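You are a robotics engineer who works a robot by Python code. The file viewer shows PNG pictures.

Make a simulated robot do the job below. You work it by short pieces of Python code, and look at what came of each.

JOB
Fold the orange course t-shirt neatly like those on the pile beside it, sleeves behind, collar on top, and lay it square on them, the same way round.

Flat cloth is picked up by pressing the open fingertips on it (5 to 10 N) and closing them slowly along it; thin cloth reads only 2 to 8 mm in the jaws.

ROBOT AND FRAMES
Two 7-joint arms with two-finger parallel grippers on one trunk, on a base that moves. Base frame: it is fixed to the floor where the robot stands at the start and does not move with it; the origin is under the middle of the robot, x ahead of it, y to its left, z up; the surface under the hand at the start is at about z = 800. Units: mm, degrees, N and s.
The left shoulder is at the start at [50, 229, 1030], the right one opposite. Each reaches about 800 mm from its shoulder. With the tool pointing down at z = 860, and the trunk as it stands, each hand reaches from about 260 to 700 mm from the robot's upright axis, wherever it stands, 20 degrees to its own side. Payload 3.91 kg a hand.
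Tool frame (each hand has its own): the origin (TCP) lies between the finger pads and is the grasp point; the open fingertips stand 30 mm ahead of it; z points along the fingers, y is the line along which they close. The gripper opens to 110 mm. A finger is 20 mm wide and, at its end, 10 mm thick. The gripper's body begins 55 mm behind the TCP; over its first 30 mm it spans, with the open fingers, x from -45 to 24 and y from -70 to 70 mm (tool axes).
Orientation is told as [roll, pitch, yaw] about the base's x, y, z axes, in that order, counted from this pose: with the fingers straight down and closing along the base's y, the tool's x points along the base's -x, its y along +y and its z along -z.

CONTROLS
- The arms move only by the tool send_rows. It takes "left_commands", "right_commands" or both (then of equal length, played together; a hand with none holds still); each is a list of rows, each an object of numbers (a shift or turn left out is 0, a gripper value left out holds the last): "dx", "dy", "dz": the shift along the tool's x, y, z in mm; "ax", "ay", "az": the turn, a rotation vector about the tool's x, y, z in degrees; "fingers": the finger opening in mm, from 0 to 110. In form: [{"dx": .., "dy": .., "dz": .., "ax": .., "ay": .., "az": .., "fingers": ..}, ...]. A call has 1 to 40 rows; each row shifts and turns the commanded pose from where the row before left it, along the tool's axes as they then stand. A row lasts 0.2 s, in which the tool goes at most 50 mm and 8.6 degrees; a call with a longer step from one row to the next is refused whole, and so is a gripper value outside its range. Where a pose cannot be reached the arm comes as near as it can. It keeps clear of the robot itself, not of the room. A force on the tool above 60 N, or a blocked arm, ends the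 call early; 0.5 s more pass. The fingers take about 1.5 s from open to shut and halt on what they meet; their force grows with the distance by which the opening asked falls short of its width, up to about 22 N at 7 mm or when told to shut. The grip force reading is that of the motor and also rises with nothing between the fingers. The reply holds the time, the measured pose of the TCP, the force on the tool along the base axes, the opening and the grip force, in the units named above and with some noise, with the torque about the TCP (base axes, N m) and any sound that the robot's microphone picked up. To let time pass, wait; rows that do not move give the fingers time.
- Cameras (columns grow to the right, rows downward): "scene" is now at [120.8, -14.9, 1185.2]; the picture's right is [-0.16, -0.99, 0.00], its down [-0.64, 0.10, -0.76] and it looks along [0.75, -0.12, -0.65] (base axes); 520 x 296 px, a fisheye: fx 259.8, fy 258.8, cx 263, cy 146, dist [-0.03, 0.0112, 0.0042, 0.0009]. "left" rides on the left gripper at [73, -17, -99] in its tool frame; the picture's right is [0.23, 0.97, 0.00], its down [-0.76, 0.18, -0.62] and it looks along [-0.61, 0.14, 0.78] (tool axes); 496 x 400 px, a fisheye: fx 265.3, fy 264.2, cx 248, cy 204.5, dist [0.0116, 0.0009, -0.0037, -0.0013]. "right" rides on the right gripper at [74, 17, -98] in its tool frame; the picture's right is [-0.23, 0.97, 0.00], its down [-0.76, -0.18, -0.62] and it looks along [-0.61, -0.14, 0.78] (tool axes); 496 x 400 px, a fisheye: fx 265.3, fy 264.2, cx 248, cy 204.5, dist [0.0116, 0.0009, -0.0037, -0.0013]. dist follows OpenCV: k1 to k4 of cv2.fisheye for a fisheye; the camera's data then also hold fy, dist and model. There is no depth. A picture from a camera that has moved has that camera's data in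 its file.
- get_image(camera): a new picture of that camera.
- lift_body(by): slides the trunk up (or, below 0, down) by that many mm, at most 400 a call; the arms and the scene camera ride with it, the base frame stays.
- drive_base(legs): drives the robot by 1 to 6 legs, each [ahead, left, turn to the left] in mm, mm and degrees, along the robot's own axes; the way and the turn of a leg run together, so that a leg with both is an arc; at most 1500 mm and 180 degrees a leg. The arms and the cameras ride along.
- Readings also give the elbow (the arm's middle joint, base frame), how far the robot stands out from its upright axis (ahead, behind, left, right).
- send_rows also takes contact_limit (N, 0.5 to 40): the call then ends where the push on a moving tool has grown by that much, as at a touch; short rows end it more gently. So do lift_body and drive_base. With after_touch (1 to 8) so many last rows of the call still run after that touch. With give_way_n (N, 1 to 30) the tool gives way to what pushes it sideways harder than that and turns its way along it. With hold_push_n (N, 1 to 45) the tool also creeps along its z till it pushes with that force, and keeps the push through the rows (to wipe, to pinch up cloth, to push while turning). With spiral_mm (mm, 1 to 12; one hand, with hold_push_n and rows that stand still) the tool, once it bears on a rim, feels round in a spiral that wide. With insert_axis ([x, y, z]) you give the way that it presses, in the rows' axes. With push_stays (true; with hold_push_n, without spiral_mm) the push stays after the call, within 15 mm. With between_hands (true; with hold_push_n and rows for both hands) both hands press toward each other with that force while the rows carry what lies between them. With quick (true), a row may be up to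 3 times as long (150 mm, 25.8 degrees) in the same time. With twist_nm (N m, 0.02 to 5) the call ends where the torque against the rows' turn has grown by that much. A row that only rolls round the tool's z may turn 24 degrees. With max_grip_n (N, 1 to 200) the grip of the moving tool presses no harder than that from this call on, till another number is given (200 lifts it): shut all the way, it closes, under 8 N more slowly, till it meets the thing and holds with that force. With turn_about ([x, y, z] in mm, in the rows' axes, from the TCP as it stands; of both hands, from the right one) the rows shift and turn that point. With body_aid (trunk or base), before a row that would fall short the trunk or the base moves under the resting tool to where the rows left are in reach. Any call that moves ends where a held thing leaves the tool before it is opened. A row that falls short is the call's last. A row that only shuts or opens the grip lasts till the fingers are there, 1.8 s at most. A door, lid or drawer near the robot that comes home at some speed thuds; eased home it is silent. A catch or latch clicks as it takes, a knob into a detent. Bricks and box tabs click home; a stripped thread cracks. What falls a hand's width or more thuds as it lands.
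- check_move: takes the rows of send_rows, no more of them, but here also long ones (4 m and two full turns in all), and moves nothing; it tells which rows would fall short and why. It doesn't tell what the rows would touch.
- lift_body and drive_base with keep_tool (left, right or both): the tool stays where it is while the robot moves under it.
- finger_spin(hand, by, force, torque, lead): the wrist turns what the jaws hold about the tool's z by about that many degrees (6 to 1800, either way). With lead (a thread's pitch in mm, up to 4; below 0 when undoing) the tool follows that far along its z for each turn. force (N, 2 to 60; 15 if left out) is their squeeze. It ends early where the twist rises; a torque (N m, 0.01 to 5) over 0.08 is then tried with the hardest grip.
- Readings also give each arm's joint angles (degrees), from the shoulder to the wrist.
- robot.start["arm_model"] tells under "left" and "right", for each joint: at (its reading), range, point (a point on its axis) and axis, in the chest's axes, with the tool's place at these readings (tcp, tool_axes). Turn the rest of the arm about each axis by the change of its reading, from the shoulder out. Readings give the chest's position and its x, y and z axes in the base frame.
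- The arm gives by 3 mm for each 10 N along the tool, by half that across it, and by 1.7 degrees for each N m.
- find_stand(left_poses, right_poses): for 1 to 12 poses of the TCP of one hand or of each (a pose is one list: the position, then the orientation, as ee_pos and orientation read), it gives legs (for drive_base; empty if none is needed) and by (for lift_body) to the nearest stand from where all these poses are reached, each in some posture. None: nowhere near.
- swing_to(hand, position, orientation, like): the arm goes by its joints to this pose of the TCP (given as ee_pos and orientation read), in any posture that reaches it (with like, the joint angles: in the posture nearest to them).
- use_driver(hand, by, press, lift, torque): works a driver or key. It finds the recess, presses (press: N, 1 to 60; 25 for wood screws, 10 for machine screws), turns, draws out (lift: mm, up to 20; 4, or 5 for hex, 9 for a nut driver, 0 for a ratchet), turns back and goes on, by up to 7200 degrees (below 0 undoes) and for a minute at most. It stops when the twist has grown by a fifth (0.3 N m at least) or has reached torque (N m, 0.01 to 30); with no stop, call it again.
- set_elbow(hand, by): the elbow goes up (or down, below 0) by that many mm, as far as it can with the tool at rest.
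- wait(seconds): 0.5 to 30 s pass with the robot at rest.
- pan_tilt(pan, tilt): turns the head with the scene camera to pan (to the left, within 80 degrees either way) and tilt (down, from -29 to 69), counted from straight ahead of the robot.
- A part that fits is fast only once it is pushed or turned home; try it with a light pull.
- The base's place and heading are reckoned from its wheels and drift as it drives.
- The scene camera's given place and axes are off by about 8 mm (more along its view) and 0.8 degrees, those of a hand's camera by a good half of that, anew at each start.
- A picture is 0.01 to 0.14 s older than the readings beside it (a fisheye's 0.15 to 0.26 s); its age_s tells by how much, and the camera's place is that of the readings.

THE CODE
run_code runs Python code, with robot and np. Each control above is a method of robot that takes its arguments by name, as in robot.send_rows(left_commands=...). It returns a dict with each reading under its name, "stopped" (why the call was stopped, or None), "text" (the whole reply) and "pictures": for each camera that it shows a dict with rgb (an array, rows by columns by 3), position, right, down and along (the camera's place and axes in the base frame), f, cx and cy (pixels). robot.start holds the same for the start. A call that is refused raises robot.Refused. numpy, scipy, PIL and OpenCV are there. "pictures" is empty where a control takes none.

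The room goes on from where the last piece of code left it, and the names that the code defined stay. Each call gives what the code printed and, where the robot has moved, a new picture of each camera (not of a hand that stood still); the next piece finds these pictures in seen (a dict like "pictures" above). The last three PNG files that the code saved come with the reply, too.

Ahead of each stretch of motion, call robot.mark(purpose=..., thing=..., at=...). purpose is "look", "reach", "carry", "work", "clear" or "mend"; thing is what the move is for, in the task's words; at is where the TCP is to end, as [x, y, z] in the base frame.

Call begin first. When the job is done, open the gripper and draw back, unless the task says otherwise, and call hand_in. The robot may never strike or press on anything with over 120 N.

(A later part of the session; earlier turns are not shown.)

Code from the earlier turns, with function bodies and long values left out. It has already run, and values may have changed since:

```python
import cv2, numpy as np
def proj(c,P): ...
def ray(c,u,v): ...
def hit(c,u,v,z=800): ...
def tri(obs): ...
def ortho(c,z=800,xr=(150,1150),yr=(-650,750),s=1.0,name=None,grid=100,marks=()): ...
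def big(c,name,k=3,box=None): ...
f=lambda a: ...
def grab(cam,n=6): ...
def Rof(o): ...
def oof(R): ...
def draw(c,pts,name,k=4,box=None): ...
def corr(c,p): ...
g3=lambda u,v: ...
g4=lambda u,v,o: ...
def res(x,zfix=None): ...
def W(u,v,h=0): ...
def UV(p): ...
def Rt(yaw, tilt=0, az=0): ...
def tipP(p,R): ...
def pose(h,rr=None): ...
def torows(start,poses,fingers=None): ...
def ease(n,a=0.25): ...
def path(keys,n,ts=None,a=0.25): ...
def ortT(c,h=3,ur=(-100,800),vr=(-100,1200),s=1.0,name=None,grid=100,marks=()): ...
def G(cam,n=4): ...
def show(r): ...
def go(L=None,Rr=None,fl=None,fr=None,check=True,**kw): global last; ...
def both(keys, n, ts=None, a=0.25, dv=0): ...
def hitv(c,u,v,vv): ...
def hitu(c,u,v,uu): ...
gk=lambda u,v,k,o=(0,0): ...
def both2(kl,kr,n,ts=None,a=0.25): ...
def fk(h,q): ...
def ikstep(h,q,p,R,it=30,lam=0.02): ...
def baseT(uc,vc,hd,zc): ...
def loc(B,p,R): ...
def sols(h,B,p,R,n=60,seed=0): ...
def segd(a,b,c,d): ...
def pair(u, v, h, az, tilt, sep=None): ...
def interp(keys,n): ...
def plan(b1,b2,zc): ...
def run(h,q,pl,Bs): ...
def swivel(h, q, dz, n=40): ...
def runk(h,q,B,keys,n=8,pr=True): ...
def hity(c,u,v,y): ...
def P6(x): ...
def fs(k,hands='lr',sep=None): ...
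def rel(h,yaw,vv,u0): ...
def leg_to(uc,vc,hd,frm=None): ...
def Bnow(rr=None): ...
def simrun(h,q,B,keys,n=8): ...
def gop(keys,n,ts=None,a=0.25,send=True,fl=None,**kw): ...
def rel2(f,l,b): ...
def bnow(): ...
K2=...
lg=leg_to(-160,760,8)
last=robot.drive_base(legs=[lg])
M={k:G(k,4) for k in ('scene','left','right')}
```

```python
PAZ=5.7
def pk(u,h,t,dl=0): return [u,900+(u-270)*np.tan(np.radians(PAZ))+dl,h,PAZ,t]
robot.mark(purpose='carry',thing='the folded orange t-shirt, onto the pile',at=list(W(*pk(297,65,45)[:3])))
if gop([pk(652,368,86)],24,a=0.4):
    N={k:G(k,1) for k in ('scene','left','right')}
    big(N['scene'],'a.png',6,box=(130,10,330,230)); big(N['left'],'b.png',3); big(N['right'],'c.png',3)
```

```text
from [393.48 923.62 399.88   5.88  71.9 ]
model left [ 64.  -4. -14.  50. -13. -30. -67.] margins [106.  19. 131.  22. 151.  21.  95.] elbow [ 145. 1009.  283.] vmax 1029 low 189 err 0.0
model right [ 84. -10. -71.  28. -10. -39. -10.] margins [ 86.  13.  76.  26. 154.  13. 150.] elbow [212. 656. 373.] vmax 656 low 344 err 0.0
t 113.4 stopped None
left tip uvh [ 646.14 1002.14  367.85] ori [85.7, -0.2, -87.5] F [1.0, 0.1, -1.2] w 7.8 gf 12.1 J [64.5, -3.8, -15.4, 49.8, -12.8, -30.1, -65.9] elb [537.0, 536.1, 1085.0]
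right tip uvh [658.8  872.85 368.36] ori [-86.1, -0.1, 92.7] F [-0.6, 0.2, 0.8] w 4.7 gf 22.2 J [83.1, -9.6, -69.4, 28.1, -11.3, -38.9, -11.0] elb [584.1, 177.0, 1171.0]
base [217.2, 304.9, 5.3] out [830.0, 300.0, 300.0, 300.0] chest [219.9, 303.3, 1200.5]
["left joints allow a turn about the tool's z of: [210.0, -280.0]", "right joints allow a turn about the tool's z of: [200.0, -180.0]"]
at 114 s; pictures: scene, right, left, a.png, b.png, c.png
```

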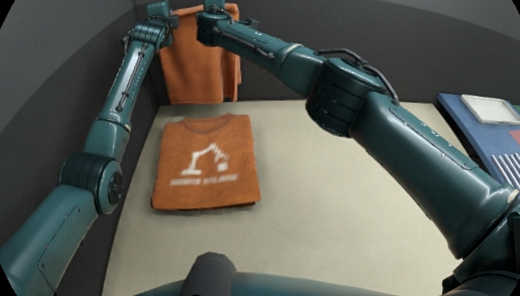

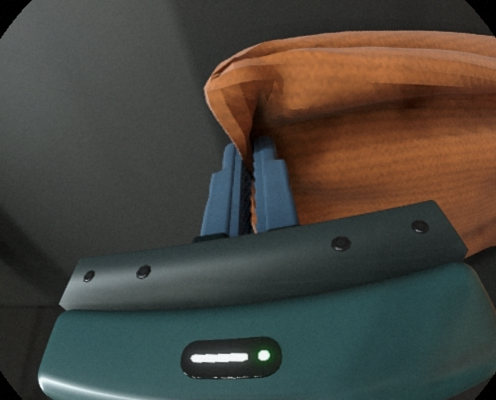

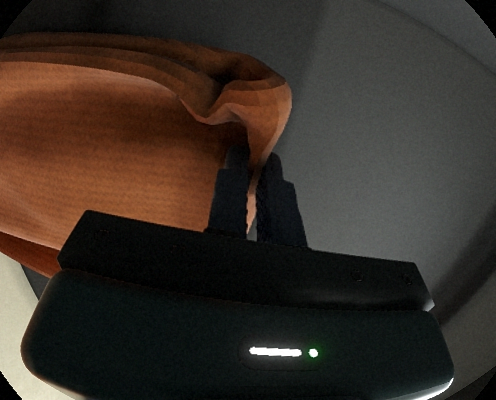

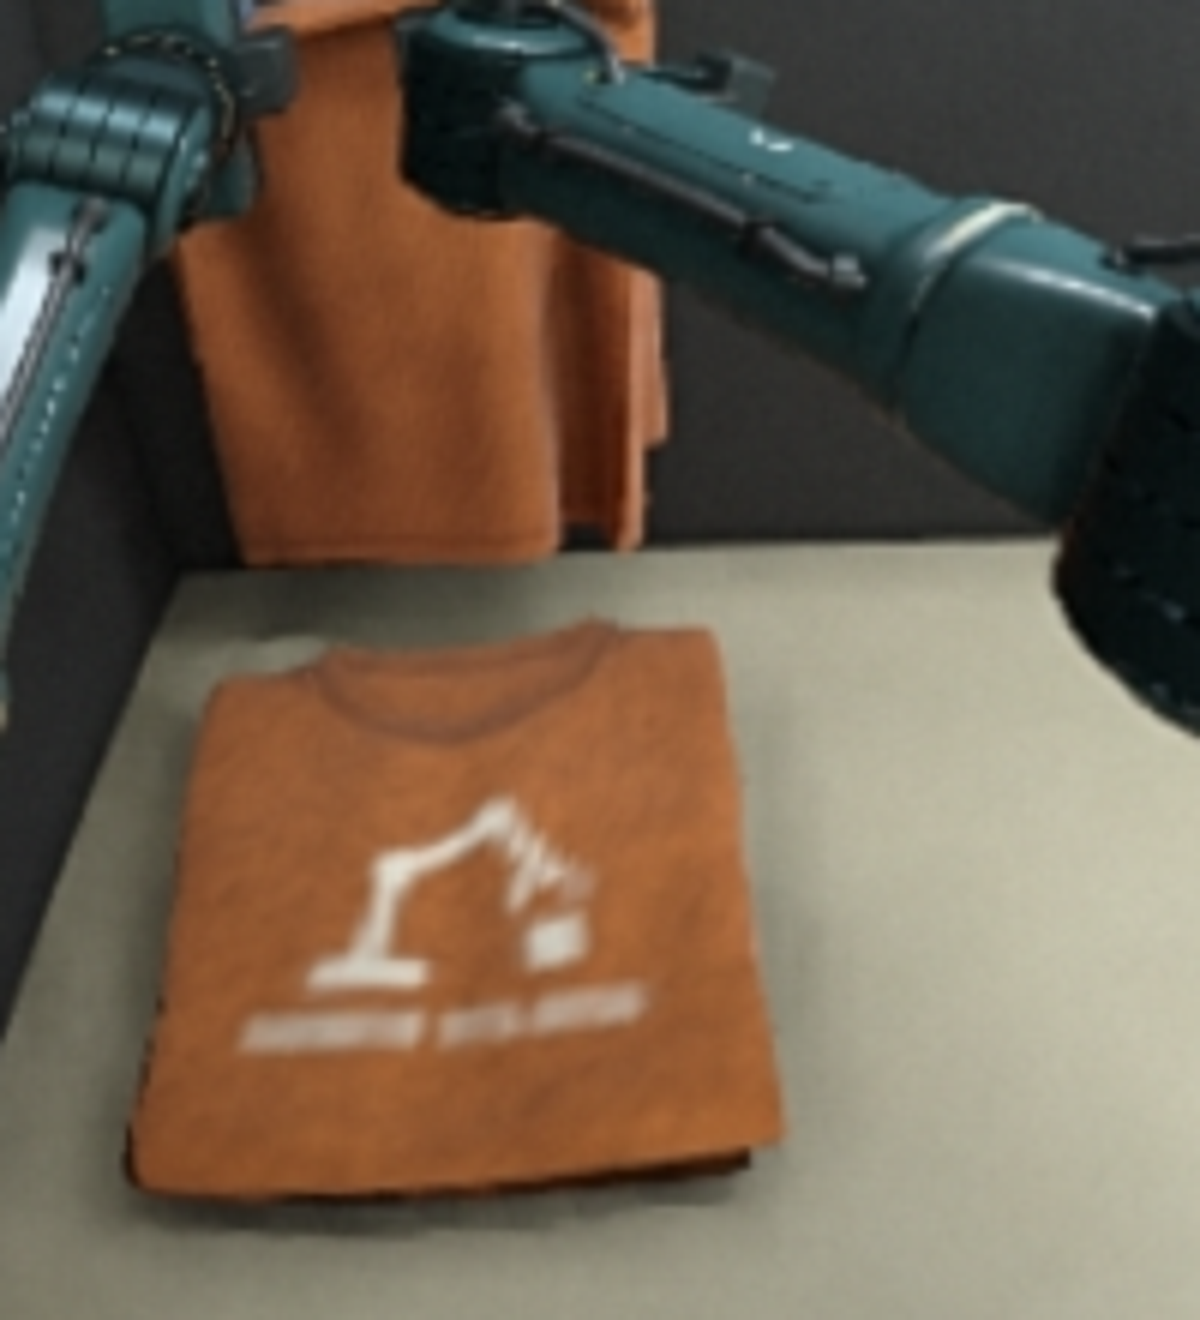

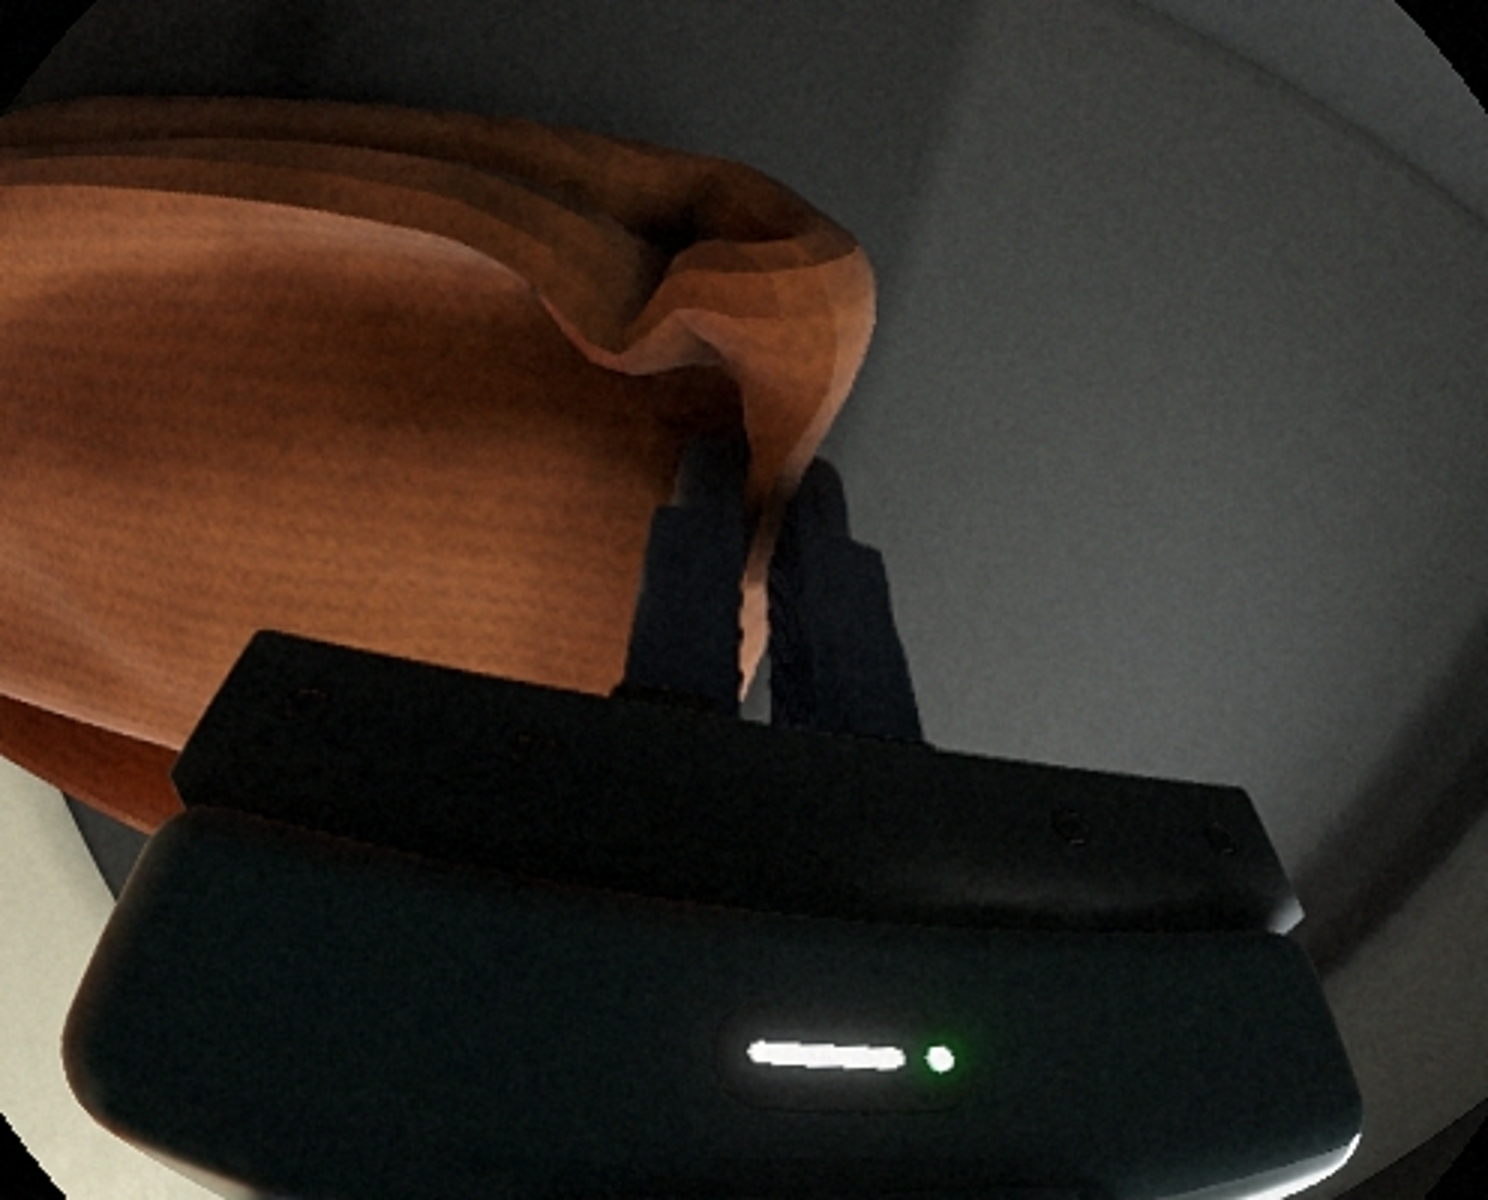

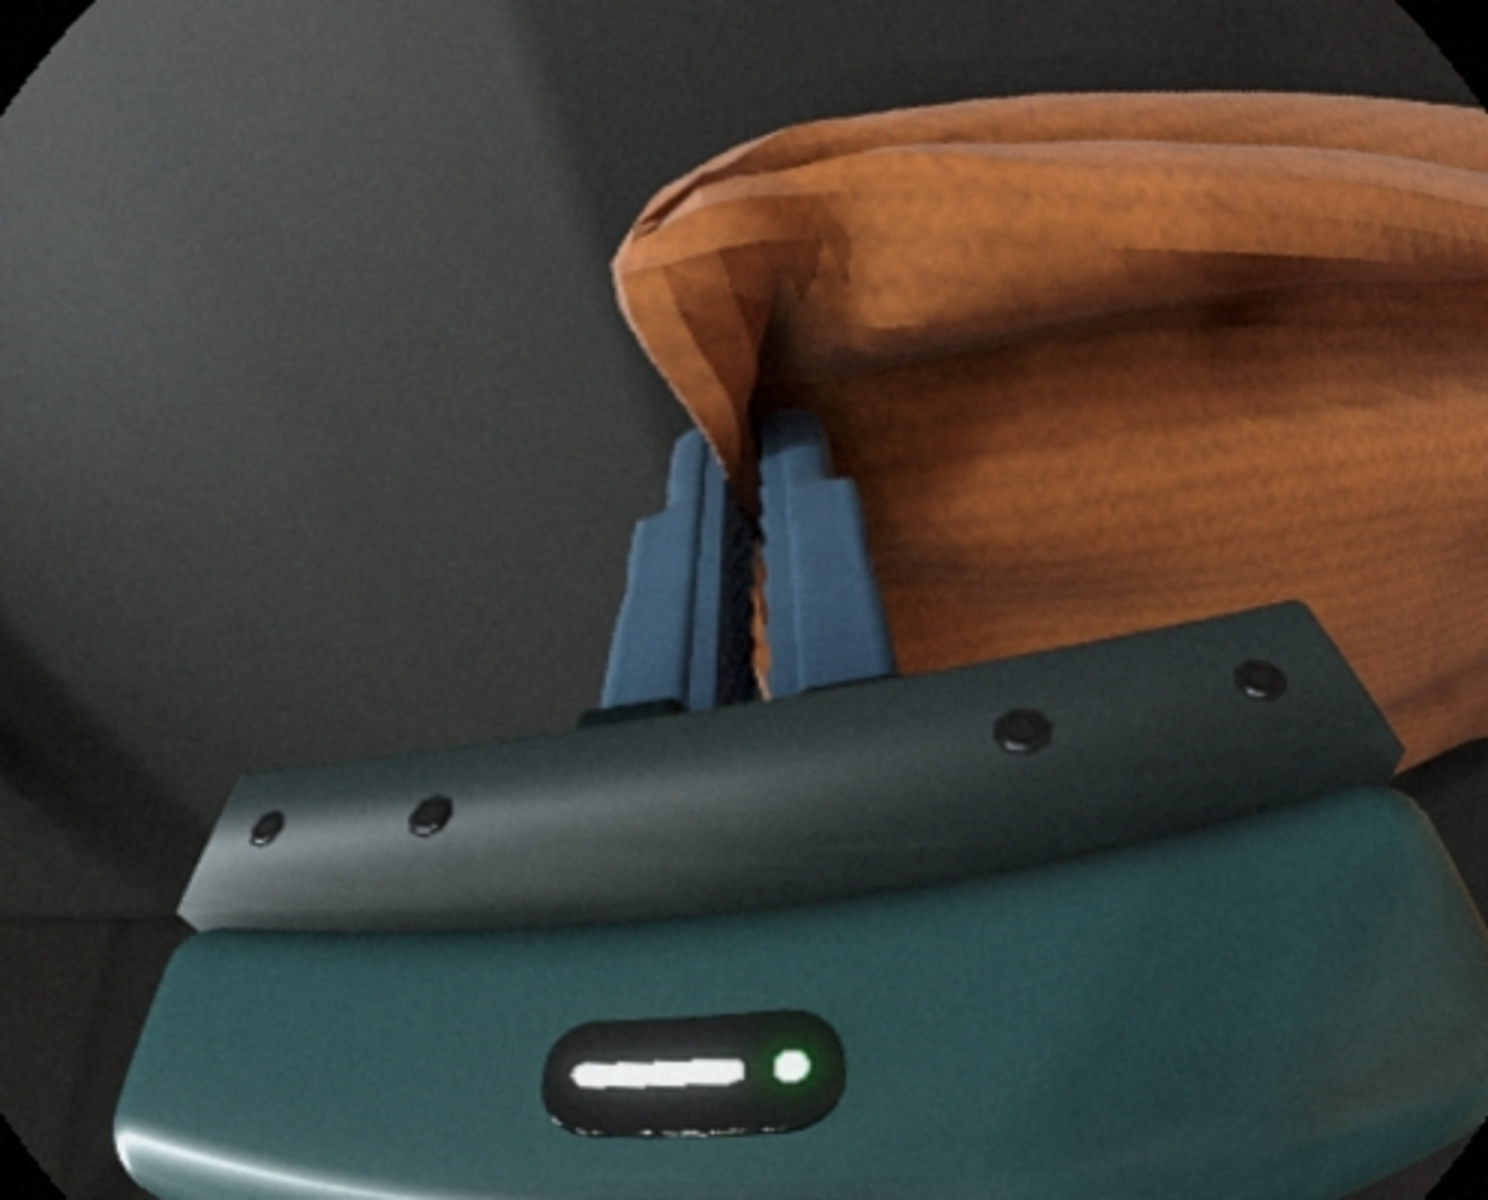

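```python
N['scene']=G('scene',3)
for nm,q in (('hem L',(247,563)),('hem mid',(420,565)),('hem bulge',(545,558)),('valley',(590,525)),('hem R',(630,550)),('sh R',(664,442))):
    print(nm,[hitu(N['scene'],*gk(*q,6,(130,10)),uu).round() for uu in (620,640,660,690)])
PILE=N['scene']
ortT(PILE,h=26,ur=(200,720),vr=(700,1150),s=2,name='b.png',grid=50)
big(N['scene'],'a.png',8,box=(145,0,265,130))
for nm,c in (('M',M),('K2',K2)):
    print(nm,'hemR by left+scene',UV(tri([(c['scene'],*(g3(705,457) if nm=='K2' else gk(795,520,6,(100,70)))),(c['left'],*(g3(40,612) if nm=='K2' else (12,198)))])[0]))
```

```text
hem L [array([ 620., 1049.,   76.]), array([ 640., 1058.,   62.]), array([ 660., 1066.,   48.]), array([ 690., 1079.,   27.])]
hem mid [array([620., 952.,  68.]), array([640., 958.,  54.]), array([660., 963.,  40.]), array([690., 972.,  18.])]
hem bulge [array([620., 884.,  69.]), array([640., 887.,  55.]), array([660., 891.,  40.]), array([690., 897.,  19.])]
valley [array([620., 858.,  89.]), array([640., 861.,  75.]), array([660., 864.,  62.]), array([690., 868.,  41.])]
hem R [array([620., 838.,  72.]), array([640., 841.,  58.]), array([660., 843.,  44.]), array([690., 846.,  22.])]
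sh R [array([620., 817., 138.]), array([640., 818., 126.]), array([660., 820., 114.]), array([690., 822.,  95.])]
M hemR by left+scene [388.33 828.92  78.46]
K2 hemR by left+scene [200.19 457.95  91.18]
at 114 s; pictures: b.png, a.png
```

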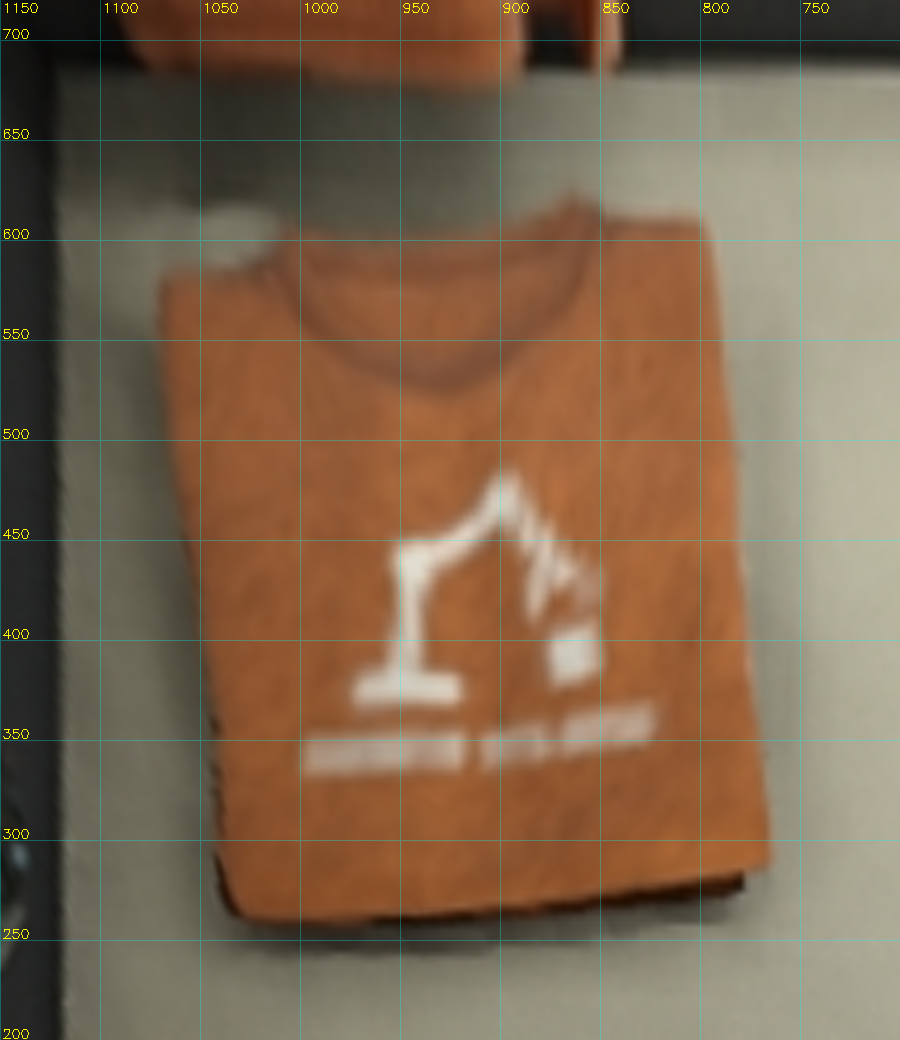

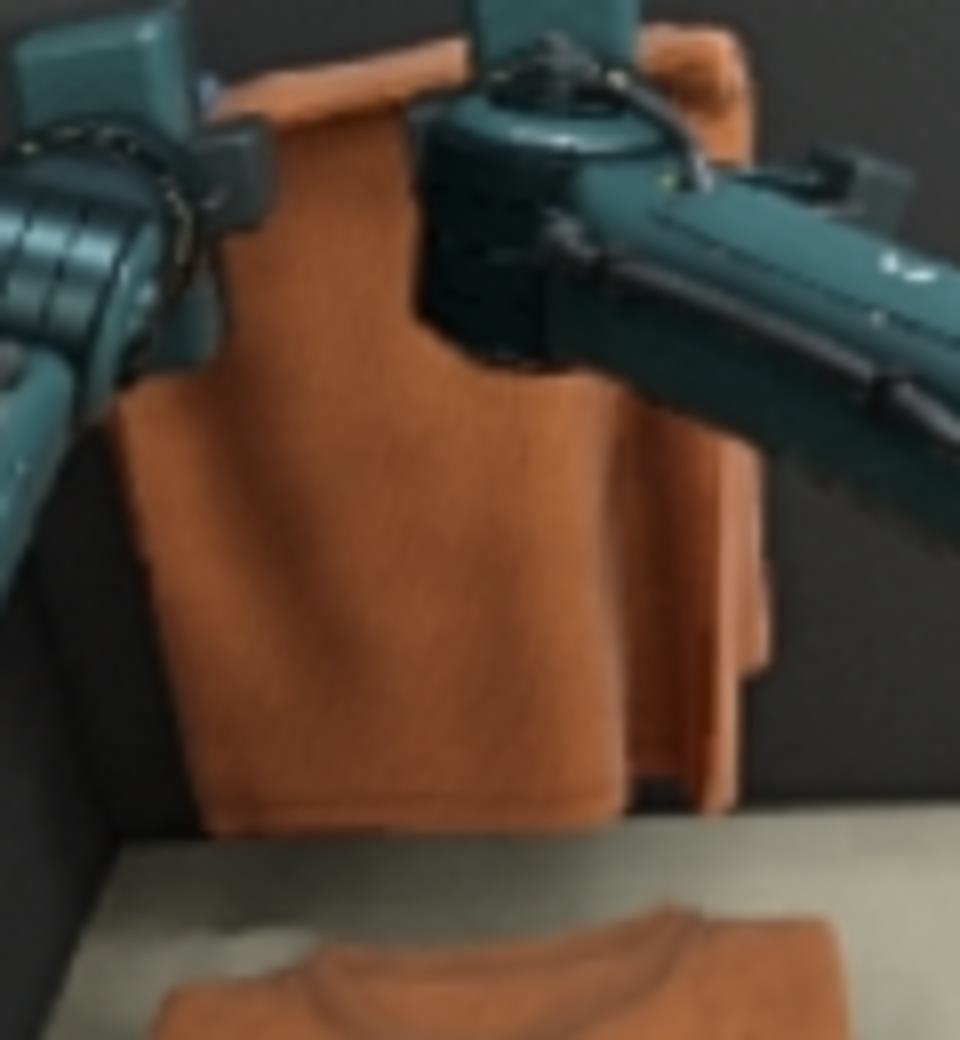

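```python
robot.mark(purpose='carry',thing='the folded orange t-shirt, onto the pile',at=list(W(*pk(297,65,45)[:3])))
if gop([pk(654,337,85,-10),pk(638,308,82,-14),pk(585,277,74,-10),pk(470,242,60,2)],24,a=0.2):
    N={k:G(k,2) for k in ('scene','left','right')}
    big(N['scene'],'a.png',6,box=(130,10,330,230)); big(N['left'],'b.png',3); big(N['right'],'c.png',3)
```

```text
from [652.47 937.49 368.11   5.59  85.9 ]
model left [ 35.   1. -17. 101.  -4. -76. -74.] margins [101.  18. 130.  43. 146.  39.  98.] elbow [  51. 1025.  159.] vmax 1025 low 159 err 0.0
model right [ 66.   9. -68.  87.   8. -83. -22.] margins [ 87.  13.  77.  26. 151.  32. 150.] elbow [211. 556. 282.] vmax 657 low 282 err 0.0
t 119.4 stopped None
left tip uvh [464.04 987.08 240.74] ori [60.3, -0.1, -87.5] F [1.1, 0.1, -1.2] w 7.5 gf 12.7 J [34.8, 0.3, -16.1, 100.7, -4.5, -75.5, -75.5] elb [441.0, 548.9, 957.0]
right tip uvh [476.56 857.05 242.25] ori [-60.1, 0.1, 92.7] F [0.0, 0.3, 0.2] w 4.4 gf 21.7 J [67.4, 9.2, -69.9, 86.9, 9.4, -83.0, -20.5] elb [580.1, 75.0, 1088.0]
base [217.3, 304.9, 5.3] out [660.0, 300.0, 300.0, 320.0] chest [219.9, 303.3, 1200.4]
["left joints allow a turn about the tool's z of: [200.0, -60.0]", "right joints allow a turn about the tool's z of: [170.0, -210.0]"]
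at 120 s; pictures: scene, right, left, a.png, b.png, c.png
```

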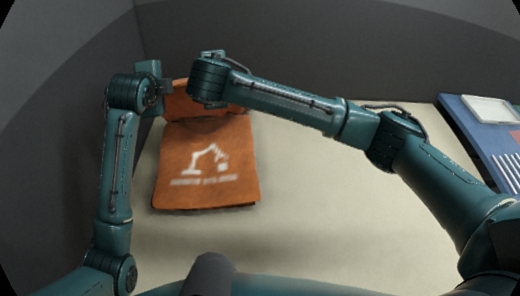

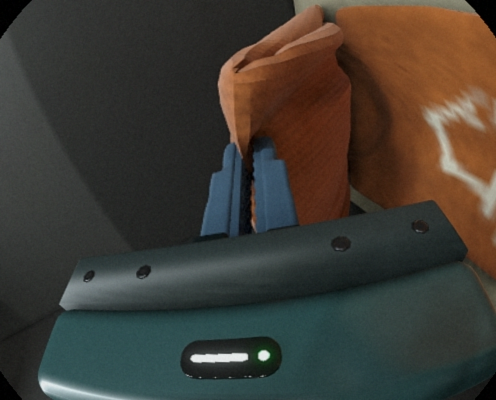

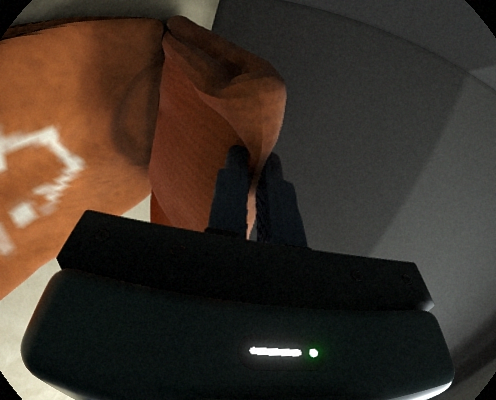

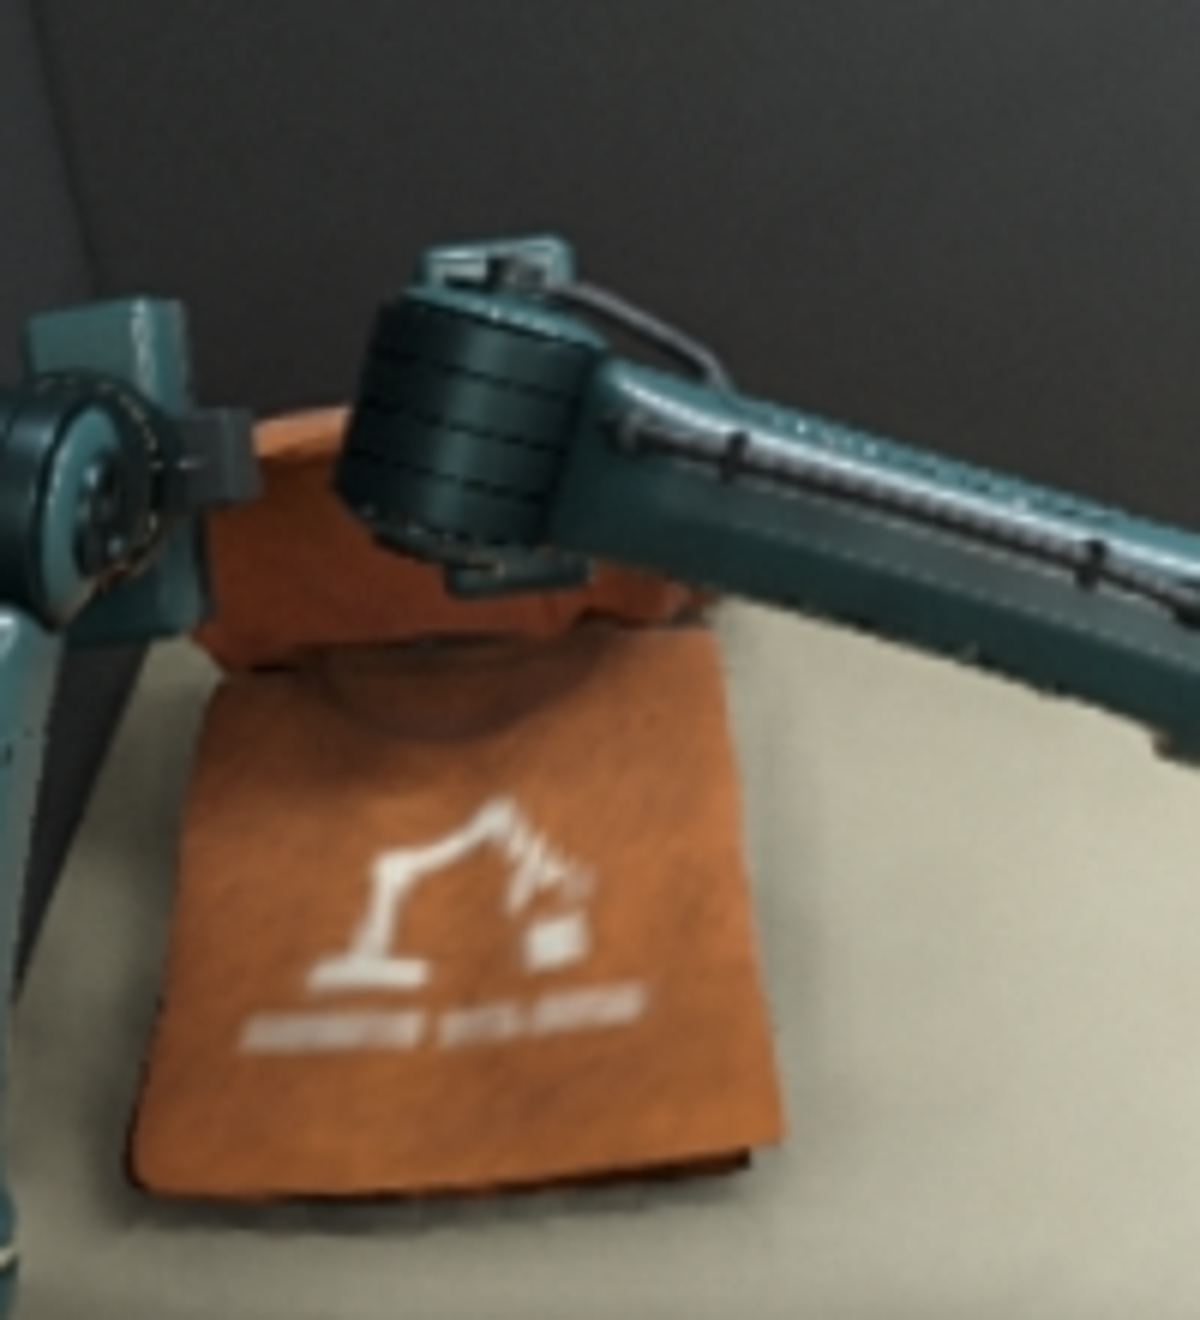

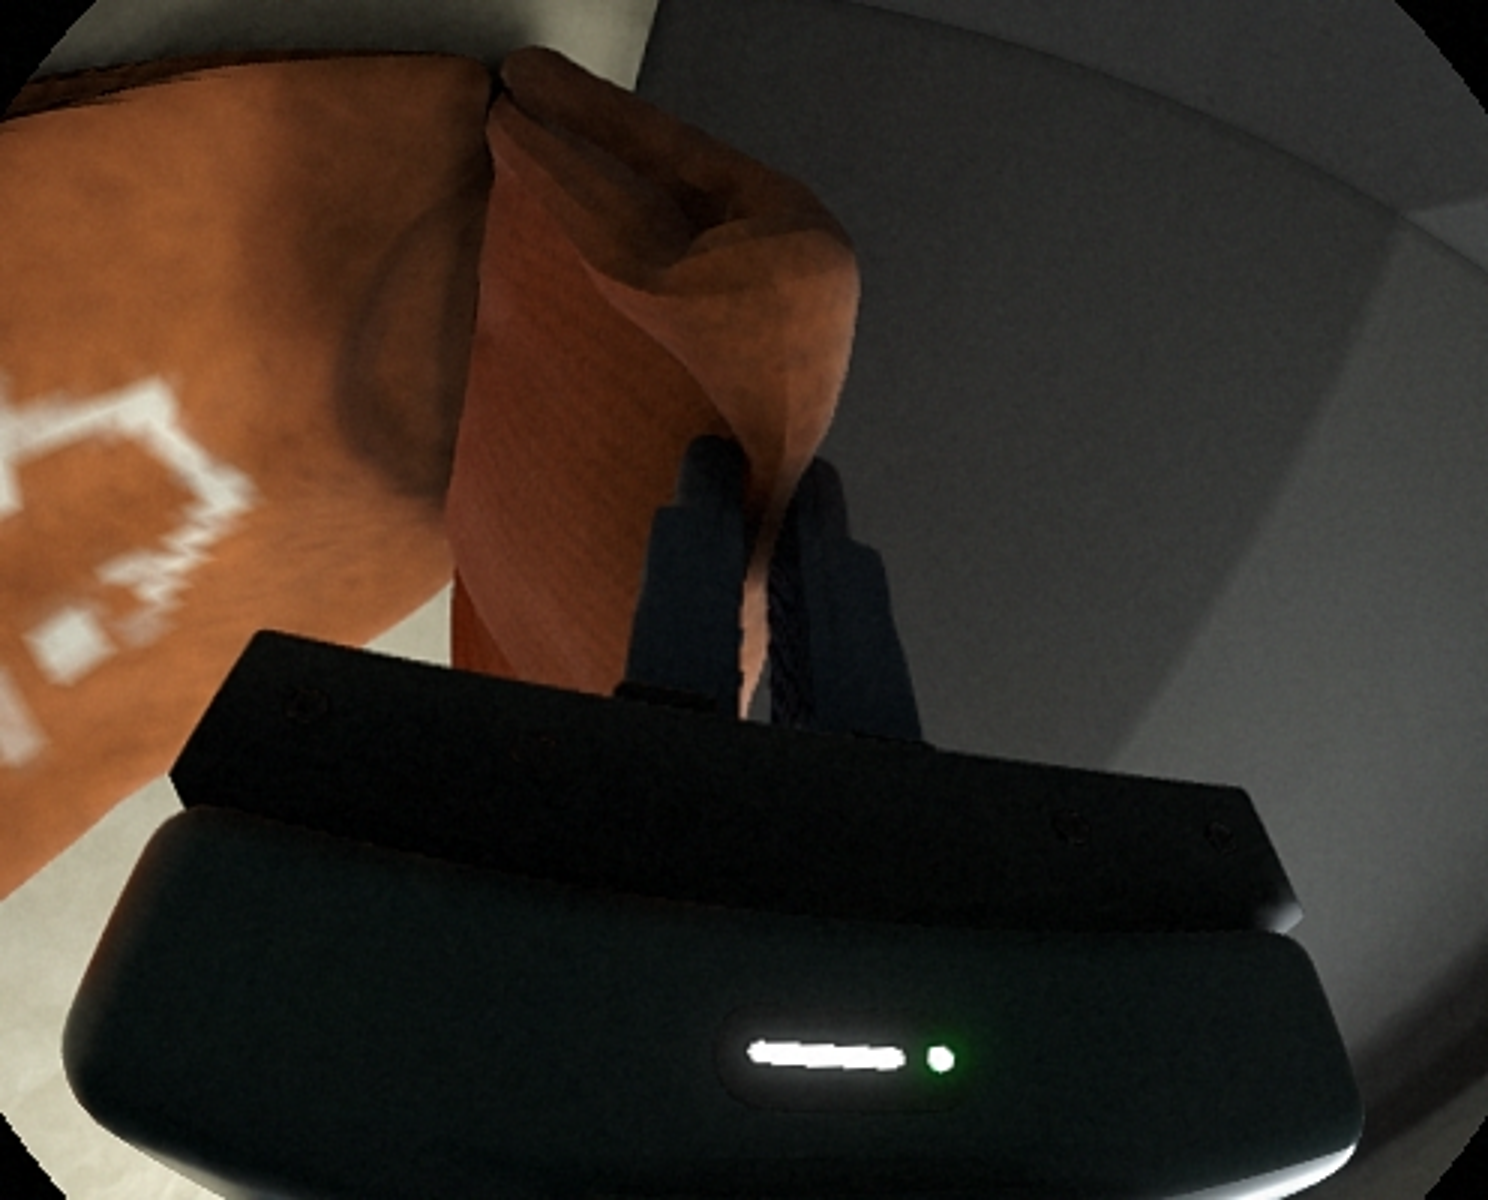

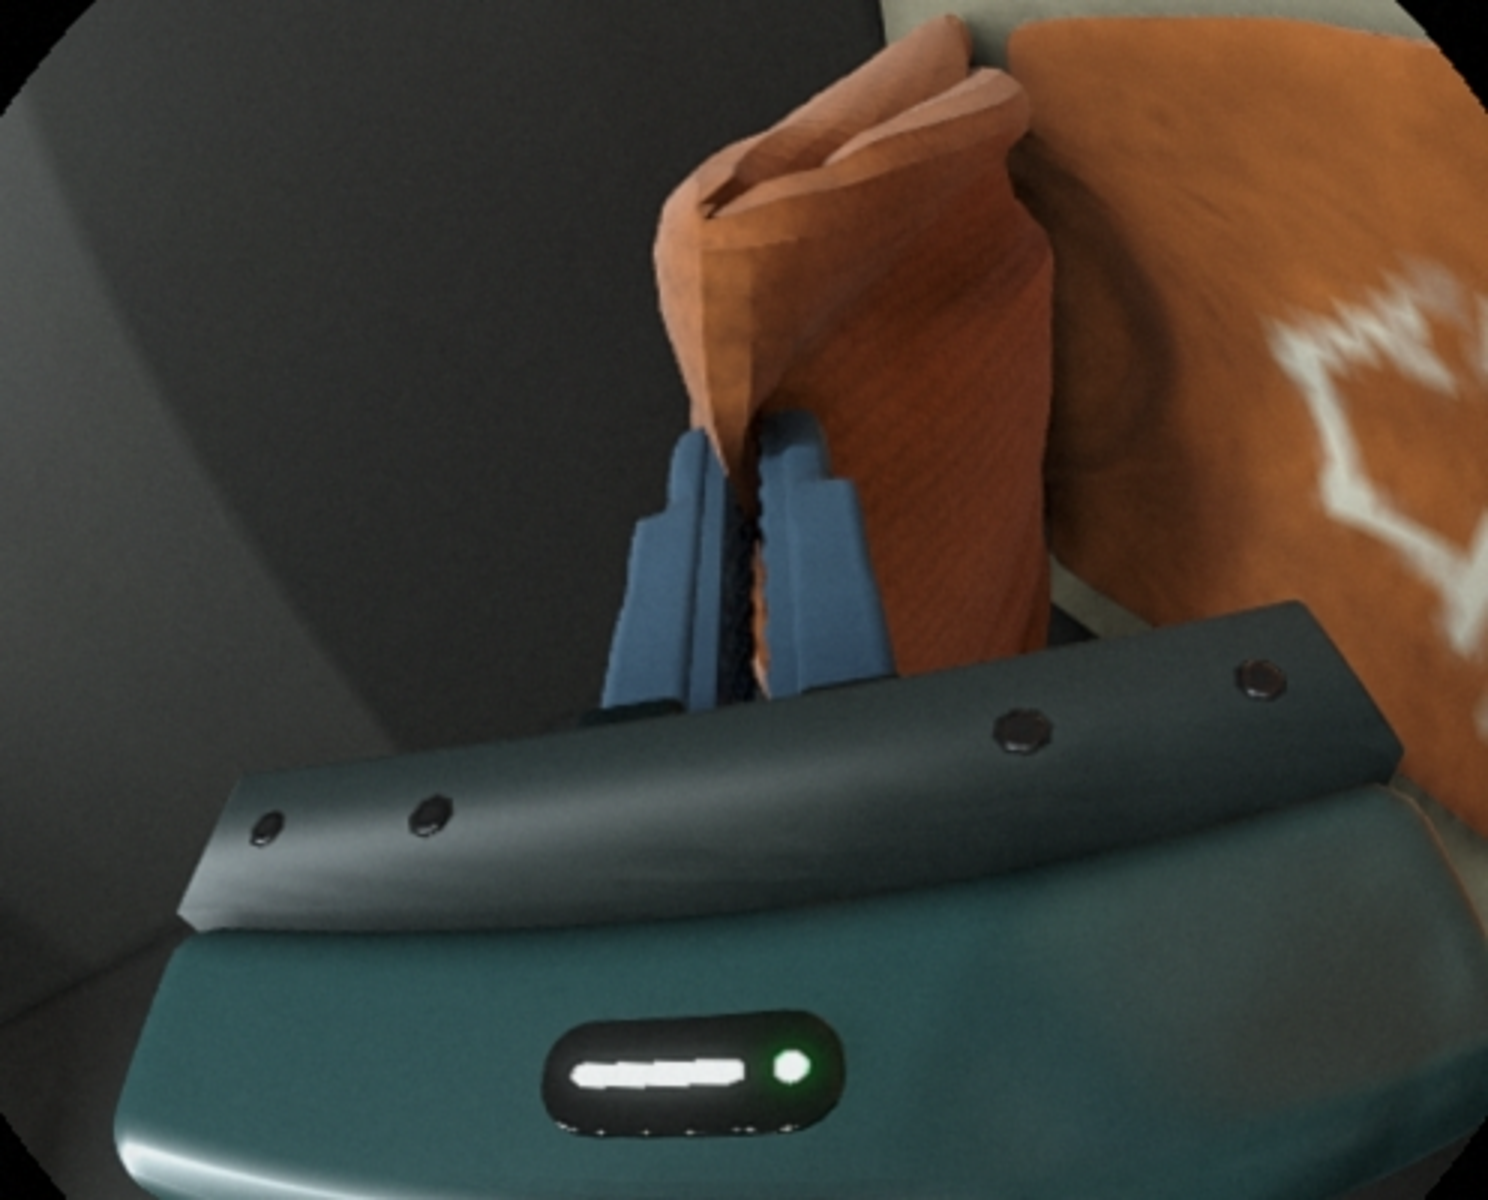

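```python
if gop([pk(400,183,54,1),pk(342,116,49),pk(301,62,46)],18,a=0.25):
    N={k:G(k,3) for k in ('scene','left','right')}
    big(N['scene'],'a.png',6,box=(110,70,310,250)); big(N['left'],'b.png',3); big(N['right'],'c.png',3)
```

```text
from [470.3  922.07 241.49   5.5   60.2 ]
model left [ -0.   6. -21. 120.  -9. -75. -71.] margins [ 66.  23. 126.  24. 155.  33.  96.] elbow [-128. 1023.   91.] vmax 1023 low 91 err 0.0
model right [ 47.  13. -81. 105.   2. -93.  -6.] margins [103.  32.  66.  39. 155.  21. 152.] elbow [154. 523. 192.] vmax 554 low 192 err 0.0
t 123.8 stopped None
left tip uvh [294.37 967.89  62.8 ] ori [46.1, 0.4, -87.1] F [1.1, 0.2, -0.3] w 7.5 gf 12.3 J [0.0, 5.7, -21.0, 120.4, -10.1, -74.8, -70.6] elb [265.0, 560.9, 892.0]
right tip uvh [306.51 839.37  62.34] ori [-46.2, -0.2, 92.6] F [0.6, 0.6, 0.7] w 4.4 gf 22.3 J [46.4, 13.3, -81.5, 104.6, 2.0, -93.2, -6.3] elb [518.1, 48.1, 991.9]
base [217.3, 304.9, 5.3] out [490.0, 300.0, 310.0, 330.0] chest [219.9, 303.3, 1200.7]
["left joints allow a turn about the tool's z of: [210.0, -10.0]", "right joints allow a turn about the tool's z of: [130.0, -230.0]"]
at 124 s; pictures: scene, right, left, a.png, b.png, c.png
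```

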